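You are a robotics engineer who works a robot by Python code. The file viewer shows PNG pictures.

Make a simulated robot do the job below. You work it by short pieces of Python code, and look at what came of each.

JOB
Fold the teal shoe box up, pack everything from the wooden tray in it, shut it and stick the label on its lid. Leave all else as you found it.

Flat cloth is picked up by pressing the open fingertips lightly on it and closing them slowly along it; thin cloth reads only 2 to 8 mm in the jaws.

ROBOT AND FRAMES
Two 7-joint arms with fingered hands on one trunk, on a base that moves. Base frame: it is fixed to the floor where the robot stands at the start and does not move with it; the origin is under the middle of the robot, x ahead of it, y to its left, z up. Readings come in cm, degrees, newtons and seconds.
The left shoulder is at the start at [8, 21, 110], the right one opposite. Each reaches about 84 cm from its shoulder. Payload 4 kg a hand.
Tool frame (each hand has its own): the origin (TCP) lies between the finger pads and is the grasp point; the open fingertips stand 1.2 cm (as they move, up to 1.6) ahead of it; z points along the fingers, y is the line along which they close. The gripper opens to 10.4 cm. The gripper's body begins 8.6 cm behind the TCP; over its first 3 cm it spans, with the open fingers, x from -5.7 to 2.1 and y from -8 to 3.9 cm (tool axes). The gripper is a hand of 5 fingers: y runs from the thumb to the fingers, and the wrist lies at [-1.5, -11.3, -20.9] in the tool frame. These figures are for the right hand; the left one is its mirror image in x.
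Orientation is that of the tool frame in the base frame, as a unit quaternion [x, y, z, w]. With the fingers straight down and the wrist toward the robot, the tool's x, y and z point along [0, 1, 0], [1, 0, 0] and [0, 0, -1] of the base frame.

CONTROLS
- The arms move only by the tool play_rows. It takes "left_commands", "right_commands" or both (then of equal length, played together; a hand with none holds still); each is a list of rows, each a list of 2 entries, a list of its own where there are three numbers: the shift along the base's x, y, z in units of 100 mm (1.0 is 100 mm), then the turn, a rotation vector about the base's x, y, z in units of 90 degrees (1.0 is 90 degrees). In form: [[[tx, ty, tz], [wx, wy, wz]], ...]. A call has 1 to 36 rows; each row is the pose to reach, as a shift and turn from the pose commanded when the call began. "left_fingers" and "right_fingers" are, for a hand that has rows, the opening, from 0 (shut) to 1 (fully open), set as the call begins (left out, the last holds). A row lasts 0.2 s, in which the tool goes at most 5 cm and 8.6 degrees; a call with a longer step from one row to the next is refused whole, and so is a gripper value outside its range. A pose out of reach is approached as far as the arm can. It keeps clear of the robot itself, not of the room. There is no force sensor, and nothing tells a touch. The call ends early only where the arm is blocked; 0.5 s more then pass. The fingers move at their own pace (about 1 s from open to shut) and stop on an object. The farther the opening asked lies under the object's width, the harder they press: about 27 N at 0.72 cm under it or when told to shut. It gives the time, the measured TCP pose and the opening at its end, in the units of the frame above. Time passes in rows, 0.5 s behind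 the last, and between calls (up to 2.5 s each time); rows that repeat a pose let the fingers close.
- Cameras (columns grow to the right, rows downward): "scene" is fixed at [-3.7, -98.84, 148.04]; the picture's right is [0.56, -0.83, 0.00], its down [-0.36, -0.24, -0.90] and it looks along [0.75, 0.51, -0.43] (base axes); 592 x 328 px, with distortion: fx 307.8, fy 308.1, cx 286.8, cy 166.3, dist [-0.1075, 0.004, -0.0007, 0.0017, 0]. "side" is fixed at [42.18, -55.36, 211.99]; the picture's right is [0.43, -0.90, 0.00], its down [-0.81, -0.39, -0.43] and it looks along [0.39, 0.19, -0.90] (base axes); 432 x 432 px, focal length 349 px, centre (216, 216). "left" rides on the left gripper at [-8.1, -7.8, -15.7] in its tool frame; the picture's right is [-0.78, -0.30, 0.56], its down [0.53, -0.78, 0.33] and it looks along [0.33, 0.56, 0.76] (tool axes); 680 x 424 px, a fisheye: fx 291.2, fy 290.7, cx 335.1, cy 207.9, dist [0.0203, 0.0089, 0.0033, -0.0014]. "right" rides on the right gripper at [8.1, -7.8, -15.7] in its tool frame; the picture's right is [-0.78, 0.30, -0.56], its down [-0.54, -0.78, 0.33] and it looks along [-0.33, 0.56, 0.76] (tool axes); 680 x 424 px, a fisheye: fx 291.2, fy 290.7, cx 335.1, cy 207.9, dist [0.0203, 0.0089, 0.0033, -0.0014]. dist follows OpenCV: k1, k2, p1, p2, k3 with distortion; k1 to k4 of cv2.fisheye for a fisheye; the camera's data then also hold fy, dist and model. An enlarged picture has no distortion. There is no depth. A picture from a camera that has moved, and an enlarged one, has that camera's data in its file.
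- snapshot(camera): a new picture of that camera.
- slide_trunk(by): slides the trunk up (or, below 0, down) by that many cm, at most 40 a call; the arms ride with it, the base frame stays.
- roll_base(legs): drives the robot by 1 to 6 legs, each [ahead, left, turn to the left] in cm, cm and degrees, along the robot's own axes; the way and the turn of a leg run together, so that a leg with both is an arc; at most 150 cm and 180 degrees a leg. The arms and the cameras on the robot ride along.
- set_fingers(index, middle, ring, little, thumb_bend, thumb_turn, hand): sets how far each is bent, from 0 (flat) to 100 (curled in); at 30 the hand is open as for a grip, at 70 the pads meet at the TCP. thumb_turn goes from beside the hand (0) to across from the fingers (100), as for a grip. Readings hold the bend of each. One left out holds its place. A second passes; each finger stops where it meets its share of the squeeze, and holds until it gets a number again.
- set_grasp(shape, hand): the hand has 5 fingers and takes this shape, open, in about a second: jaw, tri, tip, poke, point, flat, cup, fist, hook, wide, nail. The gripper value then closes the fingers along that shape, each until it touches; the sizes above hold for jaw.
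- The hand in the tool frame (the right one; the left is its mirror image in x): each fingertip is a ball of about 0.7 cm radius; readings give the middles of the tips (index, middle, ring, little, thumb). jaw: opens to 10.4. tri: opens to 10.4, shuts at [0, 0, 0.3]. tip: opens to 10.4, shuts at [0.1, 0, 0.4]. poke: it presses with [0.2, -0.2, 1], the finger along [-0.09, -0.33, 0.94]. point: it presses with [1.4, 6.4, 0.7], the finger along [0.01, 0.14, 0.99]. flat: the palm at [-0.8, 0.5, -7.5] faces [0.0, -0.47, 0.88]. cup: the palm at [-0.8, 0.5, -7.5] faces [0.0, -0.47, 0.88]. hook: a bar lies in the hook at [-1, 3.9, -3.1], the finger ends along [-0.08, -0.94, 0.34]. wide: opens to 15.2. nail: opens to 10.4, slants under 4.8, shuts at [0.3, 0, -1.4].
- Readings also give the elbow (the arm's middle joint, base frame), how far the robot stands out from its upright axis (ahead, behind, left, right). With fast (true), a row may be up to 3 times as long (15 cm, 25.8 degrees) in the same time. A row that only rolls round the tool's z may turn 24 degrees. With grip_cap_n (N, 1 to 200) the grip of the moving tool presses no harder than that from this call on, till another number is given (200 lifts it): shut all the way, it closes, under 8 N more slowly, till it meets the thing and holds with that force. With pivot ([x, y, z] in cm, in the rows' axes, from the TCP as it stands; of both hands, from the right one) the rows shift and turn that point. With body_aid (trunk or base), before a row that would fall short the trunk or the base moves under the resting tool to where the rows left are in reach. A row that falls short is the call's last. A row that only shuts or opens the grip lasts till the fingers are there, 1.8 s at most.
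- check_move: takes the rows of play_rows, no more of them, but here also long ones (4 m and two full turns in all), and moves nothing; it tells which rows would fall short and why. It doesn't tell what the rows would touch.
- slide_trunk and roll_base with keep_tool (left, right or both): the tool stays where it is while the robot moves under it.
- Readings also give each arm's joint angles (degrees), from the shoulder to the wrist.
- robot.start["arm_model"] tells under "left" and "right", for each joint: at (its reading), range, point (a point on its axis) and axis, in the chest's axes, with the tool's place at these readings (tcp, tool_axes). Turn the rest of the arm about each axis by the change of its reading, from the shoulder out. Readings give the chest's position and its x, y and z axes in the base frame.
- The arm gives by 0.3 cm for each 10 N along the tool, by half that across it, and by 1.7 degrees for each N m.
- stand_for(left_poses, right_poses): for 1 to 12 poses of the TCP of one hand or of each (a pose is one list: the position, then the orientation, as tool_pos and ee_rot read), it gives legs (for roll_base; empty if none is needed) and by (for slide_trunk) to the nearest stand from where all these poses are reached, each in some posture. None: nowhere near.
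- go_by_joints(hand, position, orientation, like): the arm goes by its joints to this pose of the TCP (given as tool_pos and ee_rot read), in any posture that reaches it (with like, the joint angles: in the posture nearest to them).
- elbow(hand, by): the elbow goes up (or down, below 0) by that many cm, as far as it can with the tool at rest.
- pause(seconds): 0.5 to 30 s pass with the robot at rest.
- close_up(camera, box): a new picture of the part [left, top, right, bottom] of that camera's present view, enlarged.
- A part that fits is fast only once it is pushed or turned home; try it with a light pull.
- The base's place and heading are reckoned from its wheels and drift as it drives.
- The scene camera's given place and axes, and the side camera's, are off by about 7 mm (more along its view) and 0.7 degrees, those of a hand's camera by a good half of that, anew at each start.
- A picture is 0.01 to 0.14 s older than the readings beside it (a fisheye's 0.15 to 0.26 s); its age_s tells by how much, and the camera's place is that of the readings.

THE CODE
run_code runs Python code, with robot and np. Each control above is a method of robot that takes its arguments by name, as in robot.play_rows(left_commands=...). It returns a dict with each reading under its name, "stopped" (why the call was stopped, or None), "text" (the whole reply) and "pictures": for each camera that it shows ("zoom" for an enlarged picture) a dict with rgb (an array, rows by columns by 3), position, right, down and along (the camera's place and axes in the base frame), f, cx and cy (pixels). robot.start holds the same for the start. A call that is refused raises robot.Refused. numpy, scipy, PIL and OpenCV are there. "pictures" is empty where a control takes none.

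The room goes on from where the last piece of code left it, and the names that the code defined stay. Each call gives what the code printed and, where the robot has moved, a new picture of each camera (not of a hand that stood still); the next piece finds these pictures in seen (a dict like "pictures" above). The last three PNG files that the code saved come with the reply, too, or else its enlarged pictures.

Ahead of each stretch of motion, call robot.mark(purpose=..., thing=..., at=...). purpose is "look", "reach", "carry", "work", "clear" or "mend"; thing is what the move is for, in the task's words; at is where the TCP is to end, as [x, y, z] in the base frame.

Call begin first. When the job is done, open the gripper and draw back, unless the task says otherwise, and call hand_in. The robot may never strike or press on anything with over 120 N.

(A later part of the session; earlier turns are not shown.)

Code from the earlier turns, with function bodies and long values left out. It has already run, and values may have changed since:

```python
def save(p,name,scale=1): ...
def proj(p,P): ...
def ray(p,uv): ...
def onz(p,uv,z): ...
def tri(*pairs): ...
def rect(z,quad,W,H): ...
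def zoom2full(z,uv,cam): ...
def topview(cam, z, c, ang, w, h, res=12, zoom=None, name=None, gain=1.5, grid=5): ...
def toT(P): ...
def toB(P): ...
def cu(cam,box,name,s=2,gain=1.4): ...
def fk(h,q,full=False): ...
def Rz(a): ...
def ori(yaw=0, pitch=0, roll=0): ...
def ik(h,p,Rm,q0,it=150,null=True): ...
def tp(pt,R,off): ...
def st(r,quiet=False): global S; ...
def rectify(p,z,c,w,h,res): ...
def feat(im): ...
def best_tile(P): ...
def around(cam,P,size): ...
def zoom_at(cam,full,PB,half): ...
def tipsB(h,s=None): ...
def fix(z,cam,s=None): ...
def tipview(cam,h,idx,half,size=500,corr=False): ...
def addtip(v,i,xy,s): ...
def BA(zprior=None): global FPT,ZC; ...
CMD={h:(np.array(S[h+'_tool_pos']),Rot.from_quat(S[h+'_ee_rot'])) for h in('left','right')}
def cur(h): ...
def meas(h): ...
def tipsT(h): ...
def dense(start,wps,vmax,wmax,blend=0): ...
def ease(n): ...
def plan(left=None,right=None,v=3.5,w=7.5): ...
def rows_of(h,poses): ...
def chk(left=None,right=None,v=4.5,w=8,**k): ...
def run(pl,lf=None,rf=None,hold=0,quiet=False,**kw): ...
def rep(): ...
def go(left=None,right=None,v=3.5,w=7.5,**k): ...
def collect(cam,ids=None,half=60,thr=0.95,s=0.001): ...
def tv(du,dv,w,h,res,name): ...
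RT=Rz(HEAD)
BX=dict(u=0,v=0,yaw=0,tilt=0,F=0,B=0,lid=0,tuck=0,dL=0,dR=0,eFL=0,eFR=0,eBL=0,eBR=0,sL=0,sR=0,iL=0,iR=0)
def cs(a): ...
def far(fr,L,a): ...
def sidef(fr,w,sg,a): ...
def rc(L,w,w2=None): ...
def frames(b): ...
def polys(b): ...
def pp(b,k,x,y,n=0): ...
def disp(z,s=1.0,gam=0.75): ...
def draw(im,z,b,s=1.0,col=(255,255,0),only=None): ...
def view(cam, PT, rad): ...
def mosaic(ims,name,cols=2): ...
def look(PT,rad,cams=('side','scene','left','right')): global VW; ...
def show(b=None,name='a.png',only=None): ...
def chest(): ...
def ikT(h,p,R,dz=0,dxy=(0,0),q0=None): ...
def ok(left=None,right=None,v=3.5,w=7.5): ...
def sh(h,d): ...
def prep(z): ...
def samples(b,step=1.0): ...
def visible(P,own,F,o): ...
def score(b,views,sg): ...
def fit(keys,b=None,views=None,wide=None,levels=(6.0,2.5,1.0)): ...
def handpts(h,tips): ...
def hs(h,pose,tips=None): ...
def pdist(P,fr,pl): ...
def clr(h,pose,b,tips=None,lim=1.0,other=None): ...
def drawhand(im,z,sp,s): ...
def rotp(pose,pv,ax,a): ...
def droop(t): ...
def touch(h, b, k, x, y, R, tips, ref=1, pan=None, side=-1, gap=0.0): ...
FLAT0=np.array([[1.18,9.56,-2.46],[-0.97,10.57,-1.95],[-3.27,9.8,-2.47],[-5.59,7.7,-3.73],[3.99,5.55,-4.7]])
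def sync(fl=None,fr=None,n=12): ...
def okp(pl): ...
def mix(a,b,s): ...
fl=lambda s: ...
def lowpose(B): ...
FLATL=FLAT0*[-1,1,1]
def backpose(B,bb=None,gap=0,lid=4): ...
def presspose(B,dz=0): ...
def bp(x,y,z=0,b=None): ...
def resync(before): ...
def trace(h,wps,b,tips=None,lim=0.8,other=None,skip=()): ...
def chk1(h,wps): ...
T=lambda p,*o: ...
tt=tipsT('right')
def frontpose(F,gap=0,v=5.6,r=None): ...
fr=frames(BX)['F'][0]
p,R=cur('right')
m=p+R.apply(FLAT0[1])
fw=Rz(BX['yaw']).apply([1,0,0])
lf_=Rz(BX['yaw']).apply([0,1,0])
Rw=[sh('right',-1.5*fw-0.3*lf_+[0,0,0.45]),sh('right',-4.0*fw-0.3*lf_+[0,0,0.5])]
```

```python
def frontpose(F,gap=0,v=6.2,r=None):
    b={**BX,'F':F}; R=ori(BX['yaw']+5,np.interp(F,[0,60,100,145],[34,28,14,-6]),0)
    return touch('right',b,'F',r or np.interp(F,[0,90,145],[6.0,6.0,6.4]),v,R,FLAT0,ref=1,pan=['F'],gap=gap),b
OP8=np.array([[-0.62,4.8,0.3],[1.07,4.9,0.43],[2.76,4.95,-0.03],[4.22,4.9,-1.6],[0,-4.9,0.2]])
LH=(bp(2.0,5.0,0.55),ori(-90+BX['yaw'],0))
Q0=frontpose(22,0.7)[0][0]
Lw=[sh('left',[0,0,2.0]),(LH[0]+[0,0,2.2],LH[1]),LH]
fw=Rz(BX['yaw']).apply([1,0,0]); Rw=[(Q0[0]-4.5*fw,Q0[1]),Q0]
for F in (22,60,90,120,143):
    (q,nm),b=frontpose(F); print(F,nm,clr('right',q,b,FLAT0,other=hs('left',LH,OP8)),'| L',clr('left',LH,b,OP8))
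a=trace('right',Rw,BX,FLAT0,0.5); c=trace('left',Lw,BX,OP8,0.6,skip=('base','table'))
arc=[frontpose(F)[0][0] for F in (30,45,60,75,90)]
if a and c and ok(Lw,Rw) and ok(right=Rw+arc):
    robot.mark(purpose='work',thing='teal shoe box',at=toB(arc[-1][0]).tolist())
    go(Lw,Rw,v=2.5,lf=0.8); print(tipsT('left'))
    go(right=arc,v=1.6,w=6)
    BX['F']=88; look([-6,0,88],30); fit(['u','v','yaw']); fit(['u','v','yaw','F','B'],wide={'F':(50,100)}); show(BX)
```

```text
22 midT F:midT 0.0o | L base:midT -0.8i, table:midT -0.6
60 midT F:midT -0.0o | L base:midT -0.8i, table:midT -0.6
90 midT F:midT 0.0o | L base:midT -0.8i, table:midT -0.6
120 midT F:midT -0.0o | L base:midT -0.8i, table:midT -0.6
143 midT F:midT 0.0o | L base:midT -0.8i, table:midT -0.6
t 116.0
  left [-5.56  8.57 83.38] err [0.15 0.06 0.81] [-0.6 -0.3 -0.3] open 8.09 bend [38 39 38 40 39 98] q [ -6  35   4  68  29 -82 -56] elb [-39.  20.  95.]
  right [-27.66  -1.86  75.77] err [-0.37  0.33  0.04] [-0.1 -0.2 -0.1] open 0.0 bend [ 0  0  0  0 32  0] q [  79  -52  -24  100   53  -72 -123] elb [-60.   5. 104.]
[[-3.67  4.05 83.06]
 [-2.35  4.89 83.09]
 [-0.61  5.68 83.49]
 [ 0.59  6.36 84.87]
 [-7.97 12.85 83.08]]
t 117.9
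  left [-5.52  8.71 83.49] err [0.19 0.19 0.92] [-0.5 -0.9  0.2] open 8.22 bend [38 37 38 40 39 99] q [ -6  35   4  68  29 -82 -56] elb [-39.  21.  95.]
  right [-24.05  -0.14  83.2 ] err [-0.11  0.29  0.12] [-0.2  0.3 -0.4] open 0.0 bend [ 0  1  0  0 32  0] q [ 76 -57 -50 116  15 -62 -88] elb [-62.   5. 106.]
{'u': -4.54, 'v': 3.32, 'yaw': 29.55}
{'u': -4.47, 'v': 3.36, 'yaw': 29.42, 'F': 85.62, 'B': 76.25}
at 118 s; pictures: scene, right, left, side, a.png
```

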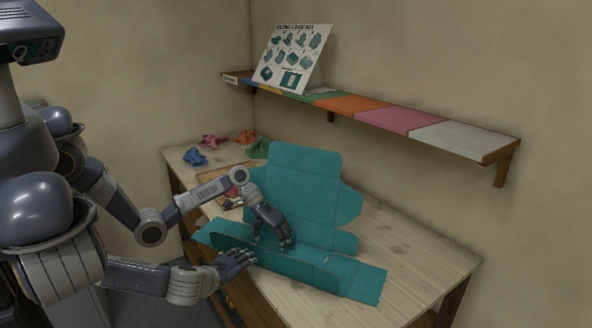

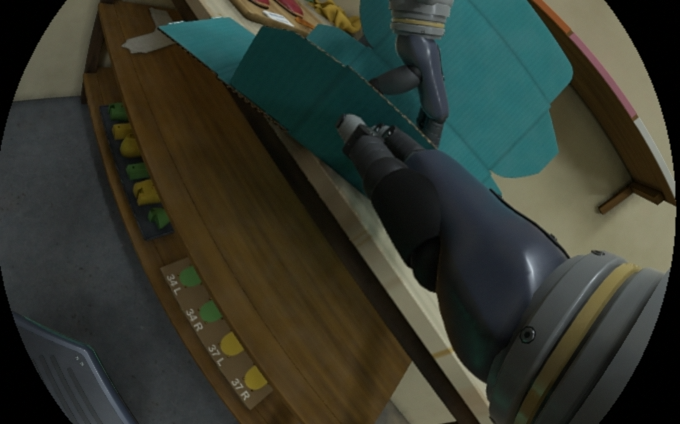

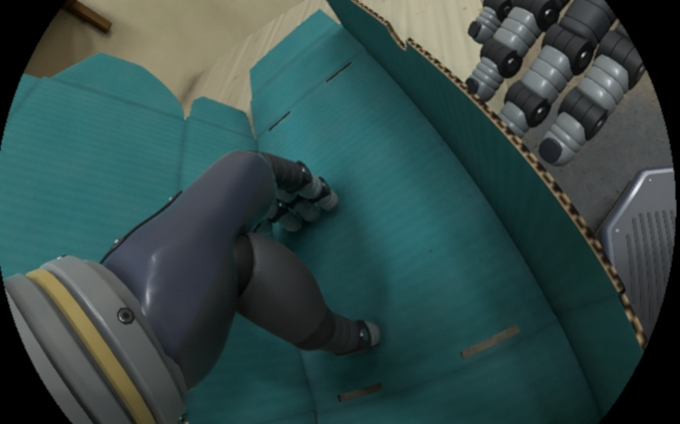

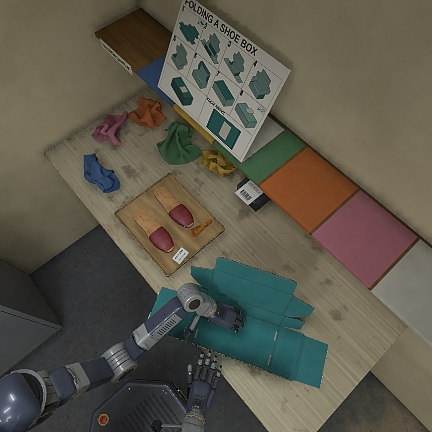

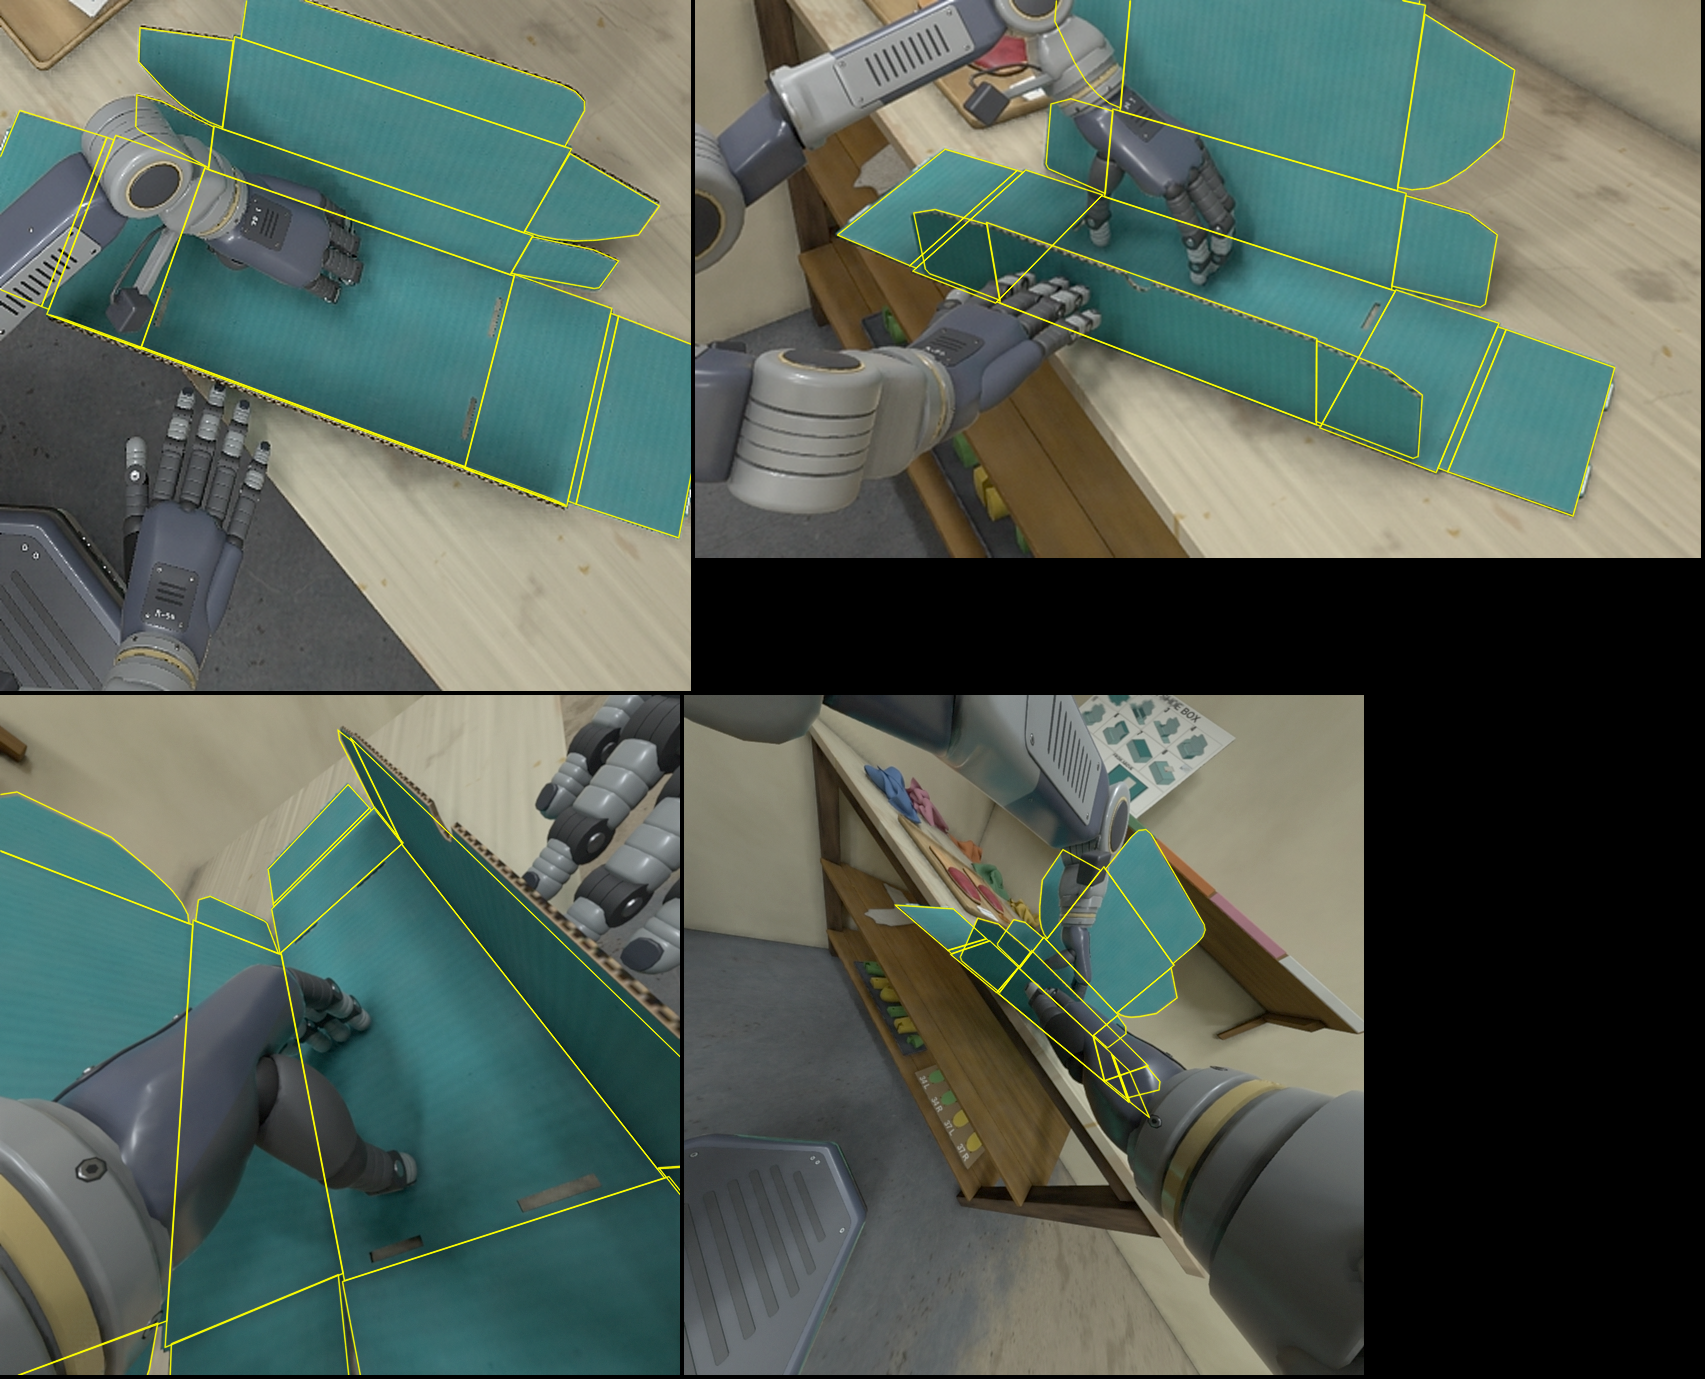

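```python
arc=[frontpose(F)[0][0] for F in (100,112,124,136,146,152)]
if ok(right=arc):
    go(right=arc,v=1.5,w=6)
    BX.update(F=142,eFR=-8,eFL=-8); look([-6,0,86],26); fit(['u','v','yaw']); fit(['u','v','yaw','F','eFR','eFL'],wide={'F':(120,155),'eFR':(-25,10),'eFL':(-25,10)}); show(BX)
```

```text
t 119.7
  left [-5.6   8.63 83.32] err [0.11 0.12 0.75] [-0.5 -0.6 -0. ] open 8.09 bend [ 40  39  38  40  39 100] q [ -6  35   4  68  29 -82 -56] elb [-39.  21.  96.]
  right [-19.54   2.37  85.61] err [-0.34  0.16  0.6 ] [ 1.  -1.8 -0.2] open 0.0 bend [ 0  0  0  0 32  0] q [ 92 -53 -87 103 -28 -73 -51] elb [-55.   4. 103.]
{'u': -4.54, 'v': 3.33, 'yaw': 29.42}
{'u': -4.47, 'v': 3.36, 'yaw': 29.33, 'F': 138.25, 'eFR': -12.25, 'eFL': -11.12}
at 120 s; pictures: scene, right, side, a.png
```

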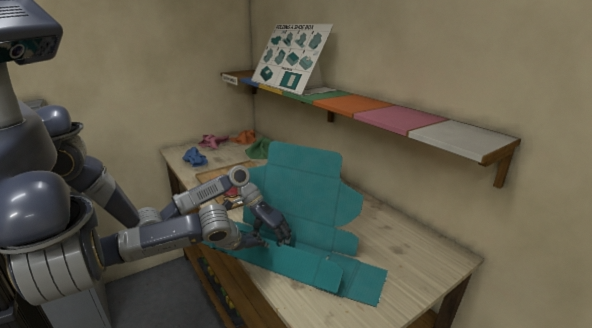

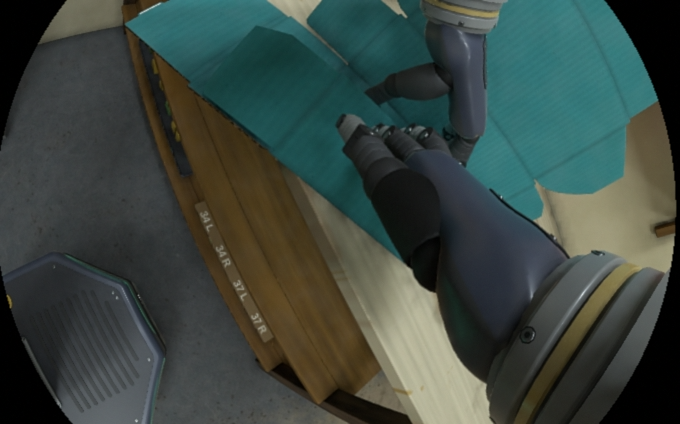

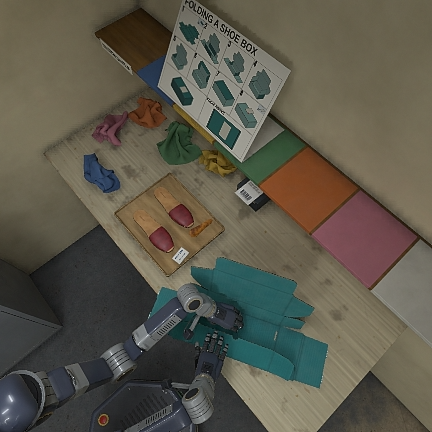

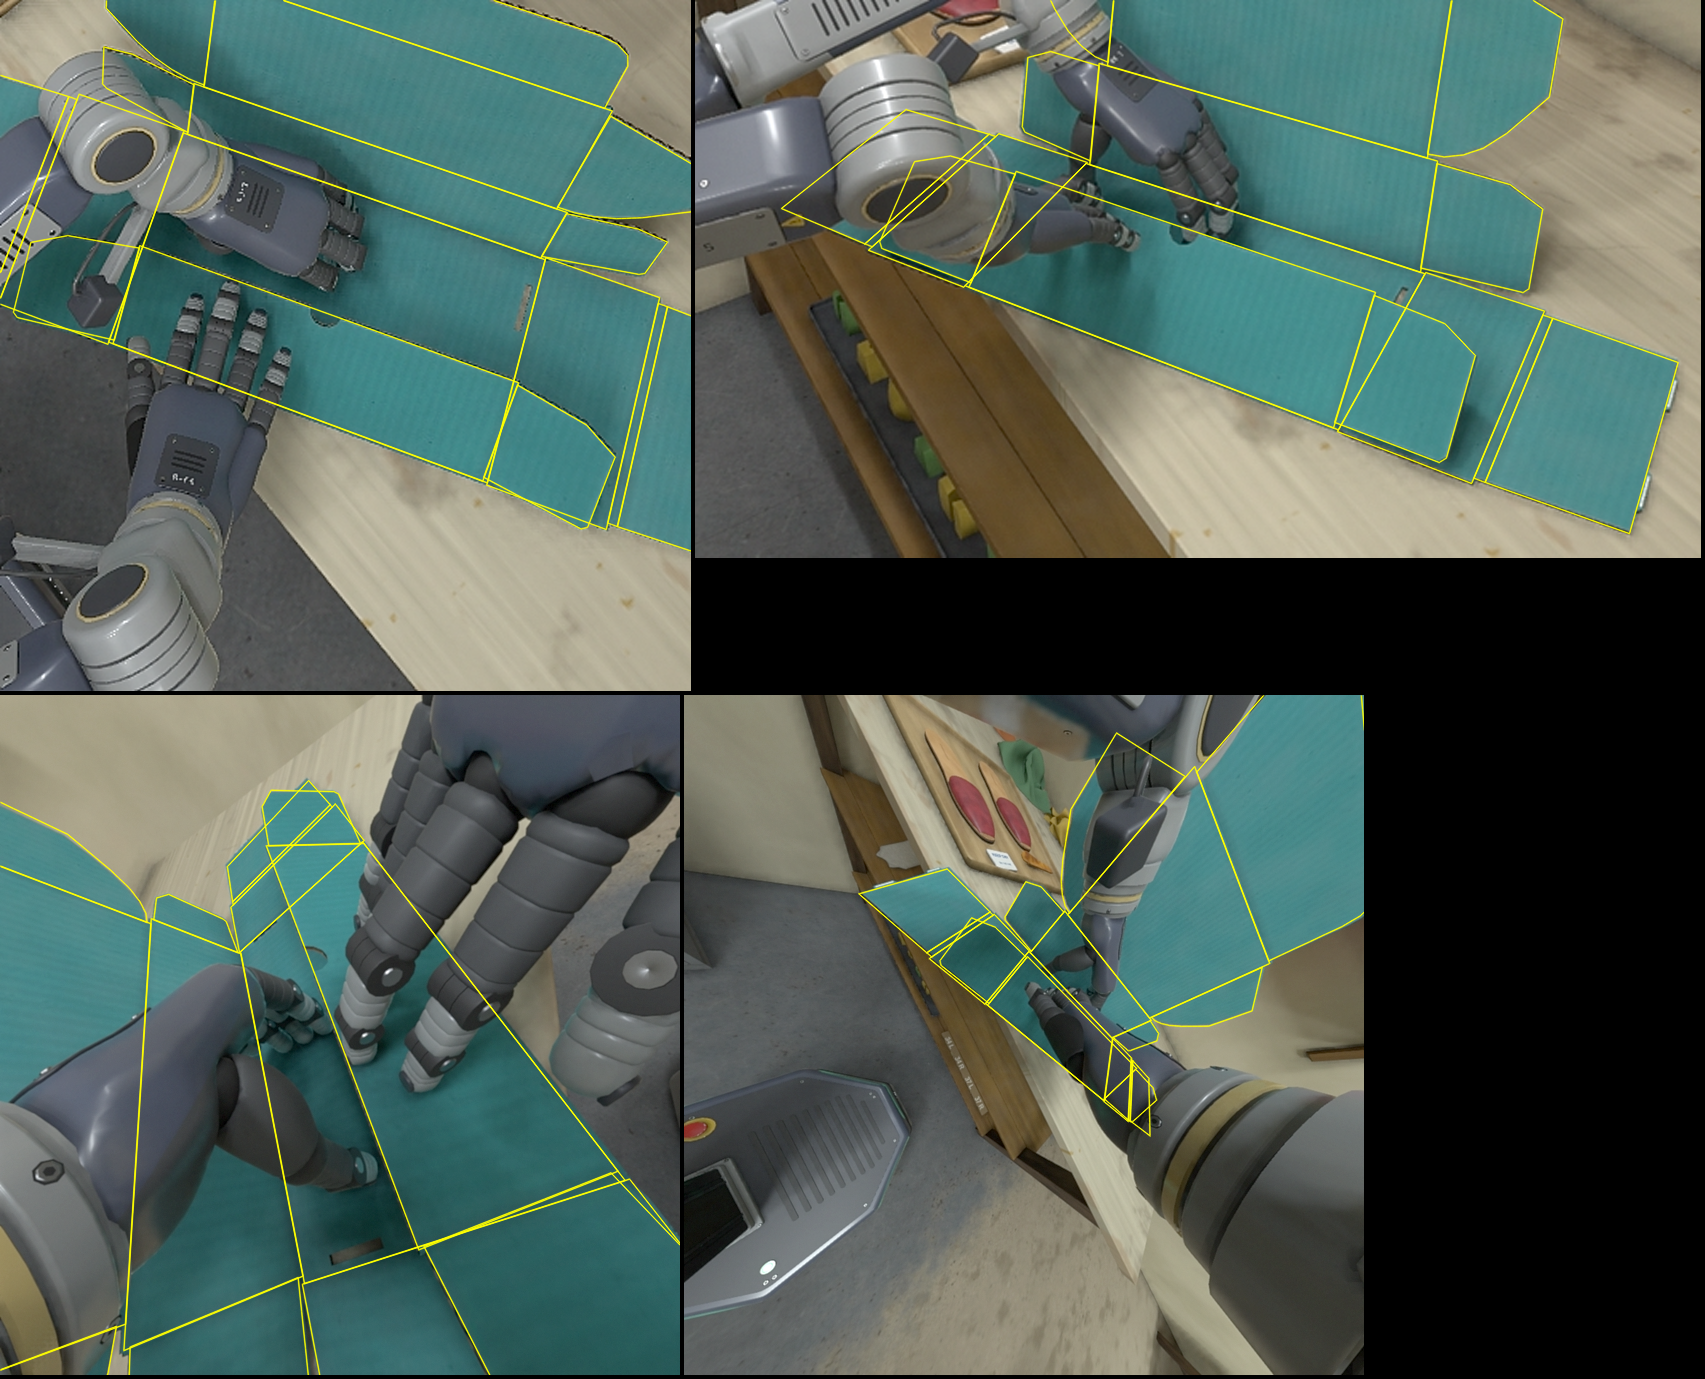

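```python
st(robot.pause(seconds=30),True); rep()
look([-6,0,86],26,('side','scene')); fit(['u','v','yaw','F','eFR','eFL'])
arc=[frontpose(F)[0][0] for F in (136,122,108,94,80)]+[frontpose(70,1.5)[0][0]]
robot.mark(purpose='clear',thing='teal shoe box',at=toB(arc[-1][0]).tolist())
if ok(right=arc):
    go(right=arc,v=2.4,w=7)
    BX.update(F=82,eFR=-6,eFL=-6); look([-6,0,88],28); fit(['u','v','yaw']); fit(['u','v','yaw','F','eFR','eFL','B'],wide={'F':(55,110),'eFR':(-25,10),'eFL':(-25,10)}); show(BX); print(clr('right',meas('right'),BX,lim=5))
```

```text
t 149.7
  left [-5.57  8.59 83.32] err [0.14 0.08 0.75] [-0.6 -0.7 -0. ] open 8.23 bend [ 38  39  38  40  39 100] q [ -6  35   4  68  29 -82 -56] elb [-39.  21.  96.]
  right [-19.27   2.42  85.95] err [-0.07  0.21  0.94] [ 1.2 -3.   0. ] open 0.0 bend [ 0  0  0  0 32  0] q [ 92 -53 -87 103 -28 -73 -51] elb [-56.   4. 103.]
{'u': -4.47, 'v': 3.36, 'yaw': 29.42, 'F': 139.5, 'eFR': -15.62, 'eFL': -14.75}
t 152.4
  left [-5.47  8.46 83.38] err [ 0.23 -0.05  0.81] [-0.6 -0.6 -0. ] open 8.18 bend [38 40 38 40 38 99] q [ -6  35   4  68  29 -82 -56] elb [-39.  21.  96.]
  right [-26.11  -1.23  80.98] err [-0.21  0.14  0.17] [-0.2 -0.2  0. ] open 0.0 bend [ 0  0  0  0 32  0] q [  86   40 -147  113  -33  -33   64] elb [-53. -40.  99.]
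{'u': -4.45, 'v': 3.45, 'yaw': 29.42}
{'u': -4.45, 'v': 3.36, 'yaw': 29.5, 'F': 85.88, 'eFR': -2.12, 'eFL': -2.25, 'B': 76.25}
F:midT 3.1o, table:midT 4.5
at 152 s; pictures: scene, right, side, a.png
```

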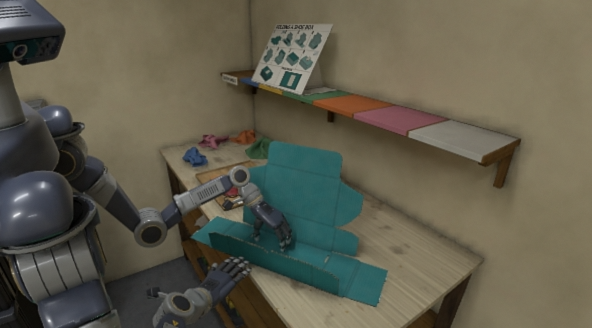

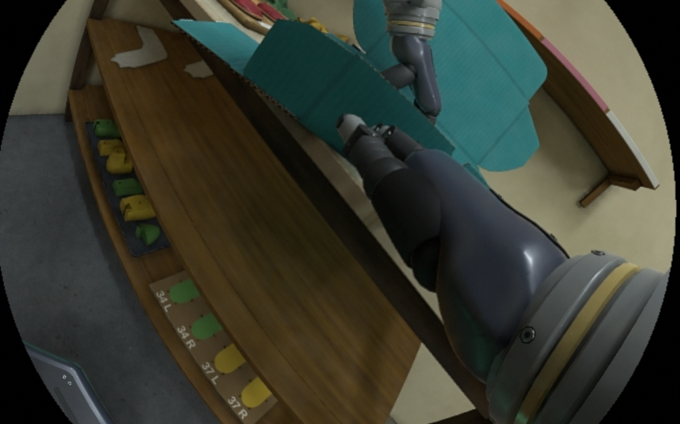

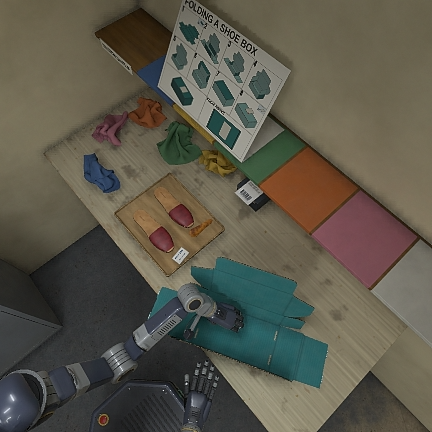

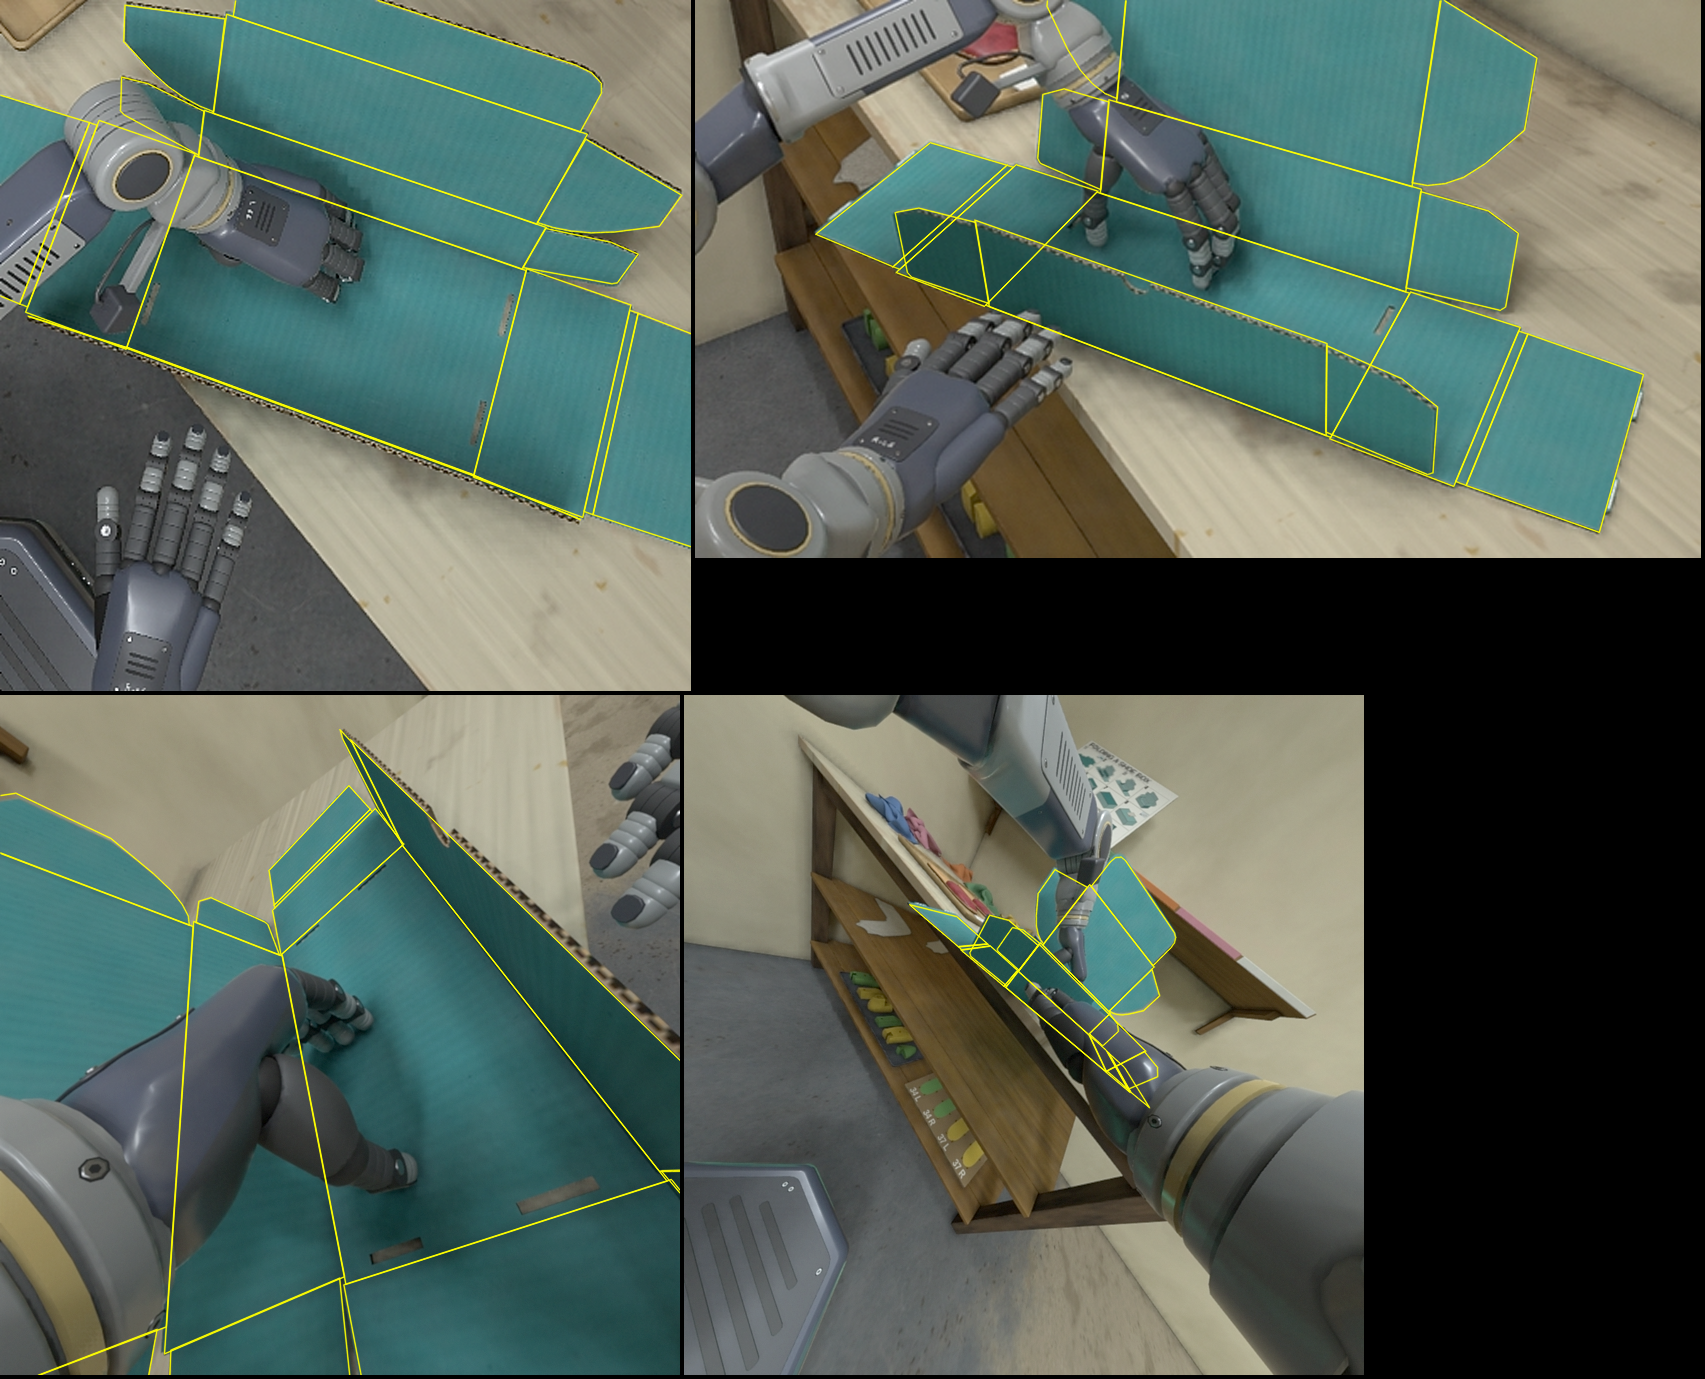

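```python
OP8R=OP8*[-1,1,1]
def earpose(e,a,gap=0,h='left',wall=None,x=5.3,y=3.6):
    b={**BX,e:a}; b.update(wall or {}); sg=1 if h=='left' else -1
    if e[1]=='B': yw=np.interp(a,[-10,40,90,135],[-108,-105,-88,-62])
    else: yw=np.interp(a,[-10,40,90,135],[-25,-48,-85,-108])
    R=ori(BX['yaw']+sg*yw,6,0); tips=FLATL if h=='left' else FLAT0
    return touch(h,b,e,x,y,R,tips,ref=1,pan=[e],gap=gap),b
RH=(bp(0.3,-4.0,0.55),ori(BX['yaw']+25,0))
print('R hold',clr('right',RH,BX,OP8R,1.5),np.round(ikT('right',*RH,q0=[50,40,-60,80,50,-80,-40])[0]))
for e in ('eBL','eFL'):
    for a in (-9,20,50,80,105,130):
        (q,nm),b=earpose(e,a); qq,er,mg,pts=ikT('left',*q,q0=[0,30,0,70,30,-80,-50])
        print(e,a,nm,q[0]+q[1].apply(FLATL[1]),'|',clr('left',q,b,FLATL,other=hs('right',RH,OP8R)),'|',np.round(qq),round(er,1))
```

```text
R hold base:midT -0.8i, B:litT 1.0i, table:midT -0.6 [ 14.  51. -55.  57.  56. -58. -29.]
eBL -9 indD [-2.83 25.54 84.74] | eBL:indD 0.0o | [  36.   60.  -34.   24.   71.  -91. -105.] 0.0
eBL 20 indT [-6.34 24.56 85.61] | eBL:indT -0.0o | [ 51.  55. -57.  46.  87. -87. -93.] 0.0
eBL 50 indT [-8.55 21.52 86.44] | eBL:indT 0.0o | [ 60.  49. -63.  65.  84. -83. -80.] 0.0
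eBL 80 midT [-8.73 18.69 86.82] | eBL:midT -0.0o | [ 60.  34. -52.  81.  67. -85. -67.] 0.0
eBL 105 midT [-7.81 16.56 86.88] | eBL:midT -0.0o | [ 40.  18. -24.  93.  46. -88. -59.] 0.0
eBL 130 midT [-6.1  15.   86.71] | eBL:midT -0.0o | [ 14.   9.  -2. 101.  31. -80. -45.] 0.0
eFL -9 ringT [-22.75  14.52  85.55] | eFL:ringT 0.0o | [-17. -34. -19. 128. -37. -61.  41.] 0.0
eFL 20 midT [-20.    16.37  85.79] | eFL:midT 0.0o | [ -4. -34.  -3. 130.   1. -53.  -4.] 0.0
eFL 50 midT [-17.23  16.53  85.96] | eFL:midT -0.0o | [ -1. -20.  13. 123.  30. -69. -38.] 0.0
eFL 80 midT [-14.76  15.28  86.08] | eFL:midT -0.0o | [ 18.   2.   5. 107.  40. -92. -64.] 0.0
eFL 105 midT [-13.4   13.4   86.09] | eFL:midT -0.0o | [ 51.  17. -37.  94.  52. -94. -68.] 0.0
eFL 130 midT [-12.96  11.12  86.04] | eFL:midT -0.0o | [ 59.  36. -64.  83.  73. -84. -70.] 0.0
at 152 s; pictures: none, as the robot has not moved
```

```python
def earpose(e,a,gap=0,h='left',wall=None,x=5.3,y=3.6):
    b={**BX,e:a}; b.update(wall or {}); sg=1 if h=='left' else -1
    if e[1]=='B': yw=np.interp(a,[-10,40,90,135],[-104,-102,-88,-66])
    else: yw=np.interp(a,[-10,40,90,135],[-45,-58,-85,-104])
    R=ori(BX['yaw']+sg*yw,6,0); tips=FLATL if h=='left' else FLAT0
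    return touch(h,b,e,x,y,R,tips,ref=1,pan=[e],gap=gap),b
def bo(yaw,pitch=0,roll=0): return ori(BX['yaw']+yaw,pitch,roll)
Lw=[sh('left',[0,0,3]),(bp(1.5,18,8),bo(-92,0)),(bp(3,34,8),bo(-98,4))]
Rw=[(cur('right')[0]+[-1,-1,6],bo(8,18)),(bp(-4,-4,15),bo(22,4))]
a=trace('left',Lw,BX,OP8,0.7,skip=('base','table')); c=trace('right',Rw,BX,FLAT0,1.0)
if a and c and ok(Lw,Rw):
    robot.mark(purpose='reach',thing='teal shoe box',at=toB(RH[0]).tolist())
    go(Lw,Rw,quiet=True)
    st(robot.set_grasp(shape='flat',hand='left'),True); st(robot.set_grasp(shape='jaw',hand='right'),True); rep()
    look([-6,6,88],28); fit(['u','v','yaw','F','B','eBL','eFL','lid']); show(BX)
```

```text
t 157.8
  left [-18.57  34.68  90.13] err [0.02 0.25 0.11] [-0.3 -0.2  0.1] open 0.0 bend [ 0  0  1  0 71  0] q [  48   34  -16   84   56 -115  -78] elb [-45.  34.  95.]
  right [-6.35 -1.84 97.01] err [-0.39  0.25 -0.01] [-0.  -0.3 -0.1] open 9.76 bend [29 27 25 25 33 91] q [  33   93 -101   86   92  -38    2] elb [-30. -38. 123.]
{'u': -4.45, 'v': 3.33, 'yaw': 29.42, 'F': 85.88, 'B': 76.25, 'eBL': -8.62, 'eFL': -1.38, 'lid': -0.25}
at 158 s; pictures: scene, right, left, side, a.png
```

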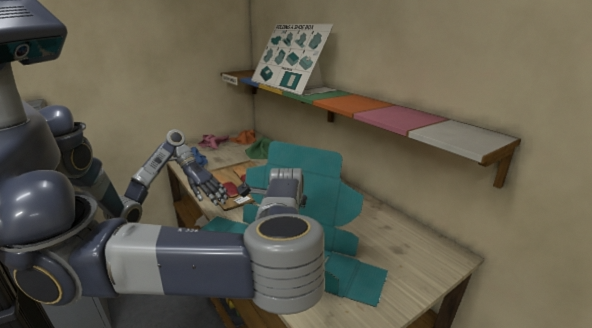

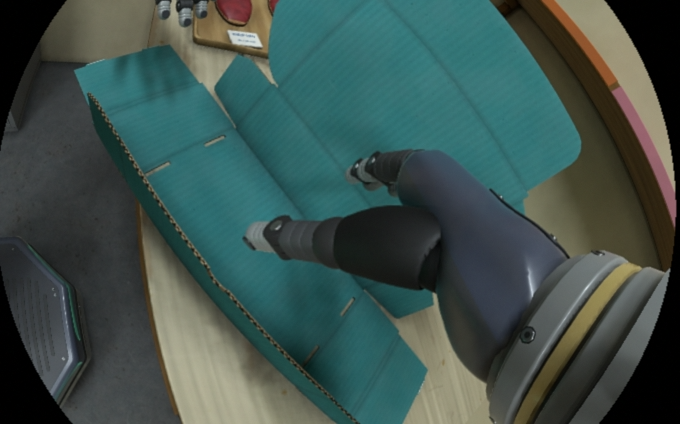

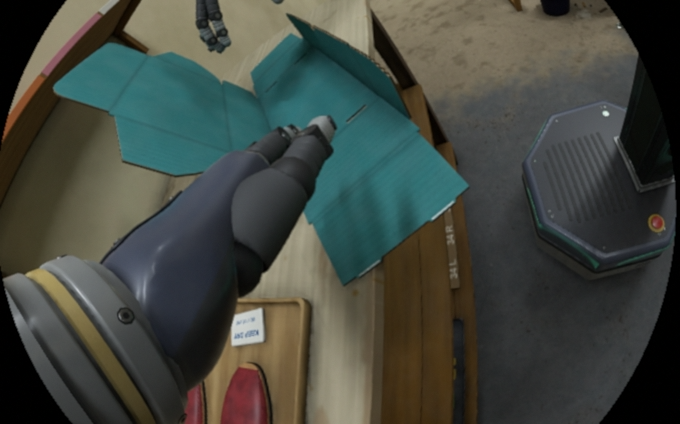

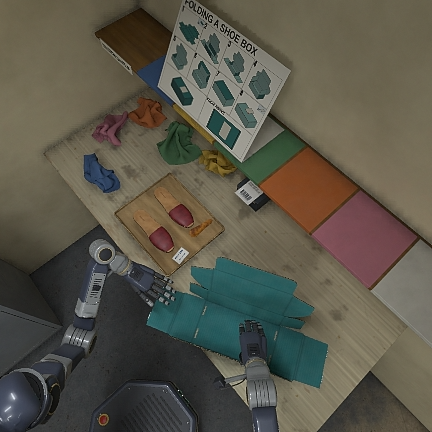

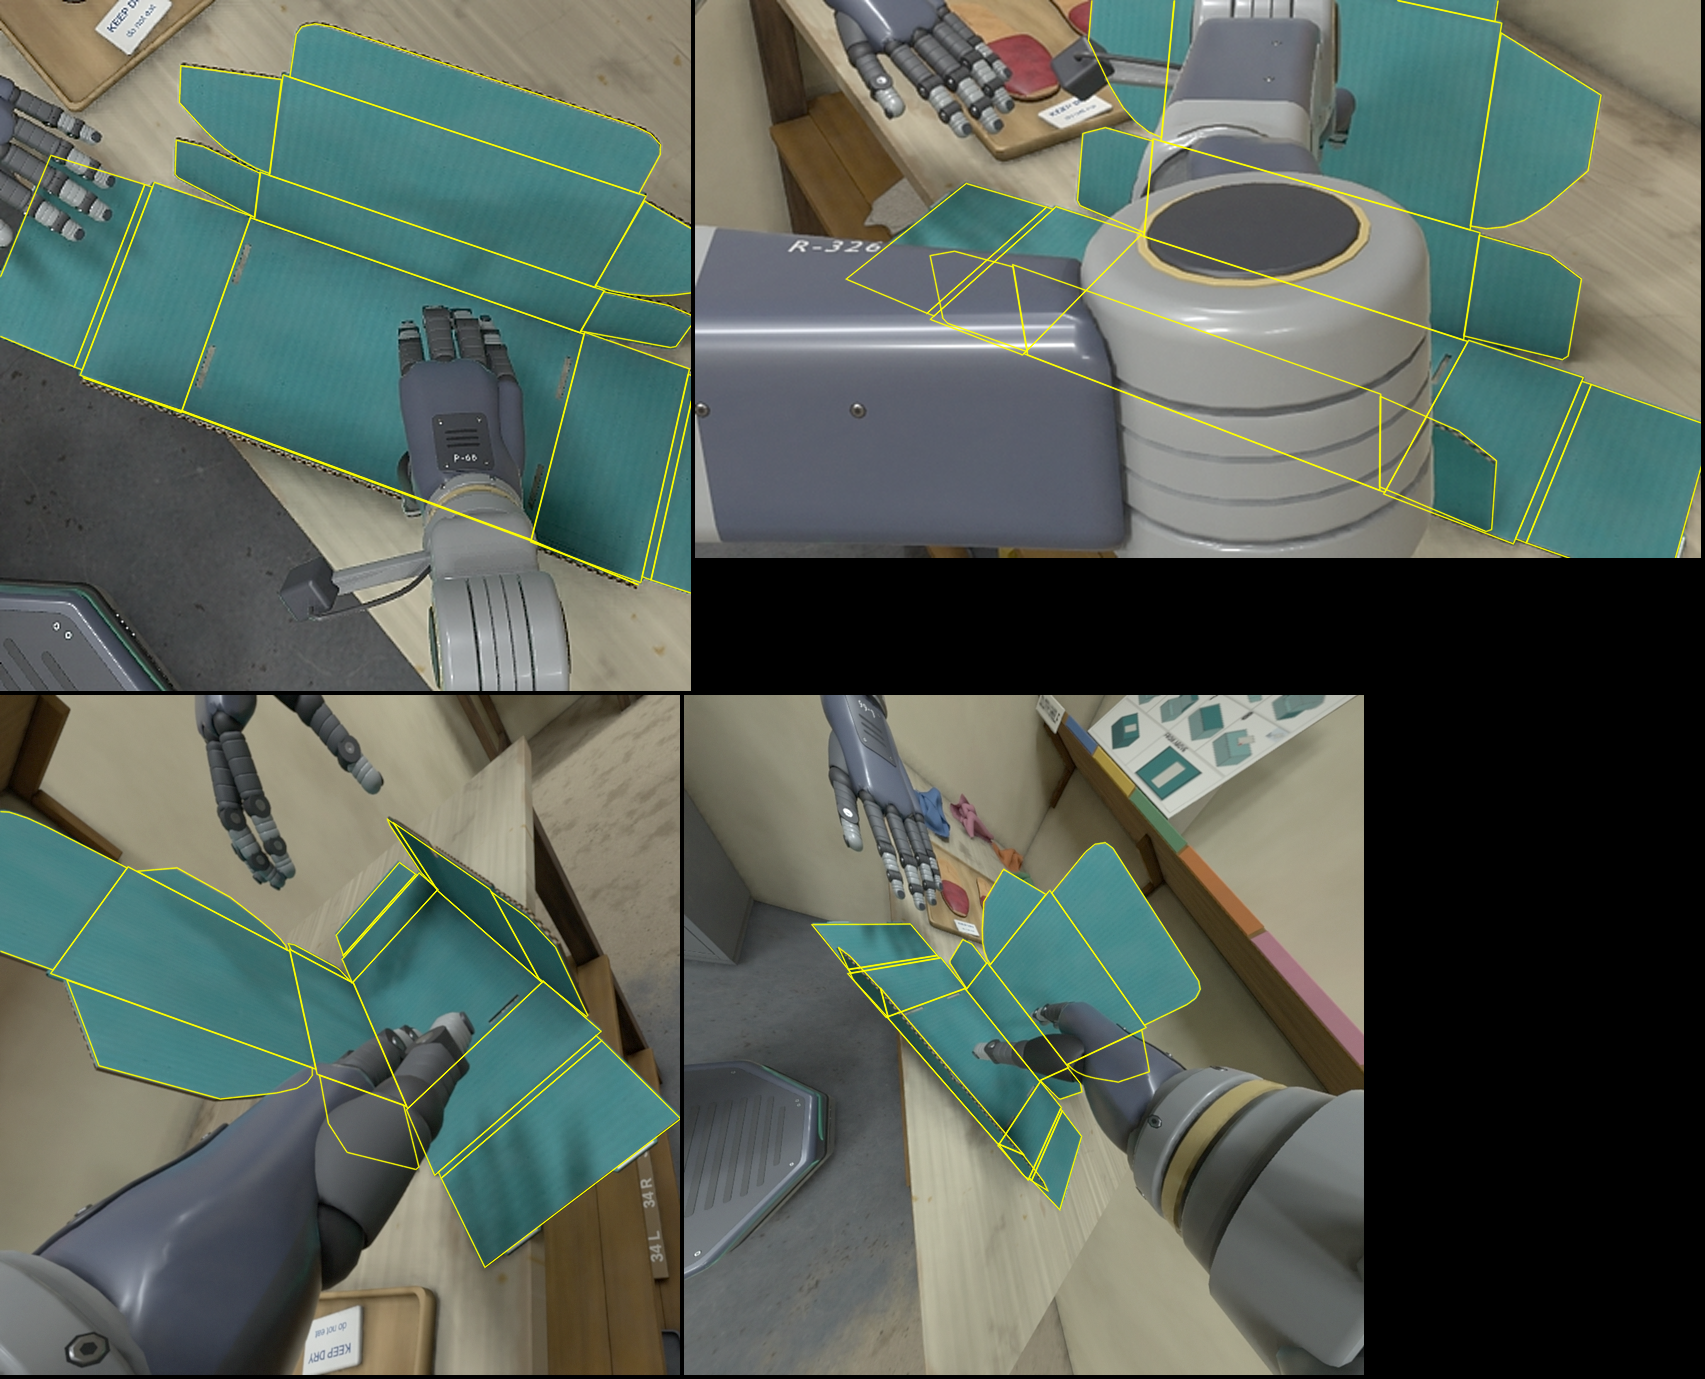

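```python
CMD['right']=(CMD['right'][0]+RT.apply([-0.25,0.18,0.05]),CMD['right'][1]); CMD['left']=(CMD['left'][0]+RT.apply([0,0.17,0.03]),CMD['left'][1])
RH=(bp(0.0,-4.0,0.6),bo(22,0))
Q0=earpose('eBL',-8.6,0.9)[0][0]; lf_=Rz(BX['yaw']).apply([0,1,0])
Lw=[(Q0[0]+6*lf_+[0,0,1.5],Q0[1]),(Q0[0]+3.5*lf_,Q0[1]),Q0]
Rw=[(RH[0]+[0,0,8],RH[1]),(RH[0]+[0,0,1.5],RH[1]),RH]
a=trace('left',Lw,BX,FLATL,0.7); c=trace('right',Rw,BX,OP8R,0.7,skip=('base','table'))
arc=[earpose('eBL',x,wall={'B':80})[0][0] for x in (5,20,35,50,65,80,95,110,122,132)]
if a and c and ok(Lw,Rw) and ok(Lw+arc):
    robot.mark(purpose='work',thing='teal shoe box',at=toB(arc[-1][0]).tolist())
    go(Lw,Rw,v=2.6,rf=0.8)
    go(arc[:4],v=1.5,w=6)
    BX.update(eBL=45); look(bp(4,12,5),18); fit(['u','v','yaw']); fit(['B','eBL','lid'],wide={'B':(70,100),'eBL':(0,70)}); show(BX); print(clr('left',meas('left'),BX))
```

```text
t 160.3
  left [-5.71 35.54 81.48] err [-0.13 -0.    0.02] [-0.1  0.2 -0.2] open 0.0 bend [ 0  0  1  0 71  0] q [  34   56  -19   30   58  -92 -101] elb [-35.  36. 102.]
  right [-2.26  0.13 83.36] err [0.23 0.28 0.74] [ 0.2 -0.7 -0.1] open 8.16 bend [38 40 38 38 38 98] q [  20   76 -106   62   91  -33  -10] elb [-27. -32. 114.]
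t 163.4
  left [-13.19  30.61  83.33] err [ 0.03 -0.19  0.12] [-0.4  0.1 -0.2] open 9.6 bend [ 0  0  1  0 71  0] q [  42   34  -21   69   56 -100  -84] elb [-44.  33.  95.]
  right [-2.4  -0.07 83.38] err [0.09 0.08 0.76] [ 0.5 -0.6 -0.2] open 8.32 bend [38 38 38 38 38 98] q [  20   76 -105   62   91  -33  -11] elb [-27. -32. 114.]
{'u': -4.48, 'v': 3.23, 'yaw': 29.33}
{'B': 82.0, 'eBL': 51.62, 'lid': -0.88}
eBL:indT 0.1o
at 163 s; pictures: scene, right, left, side, a.png
```

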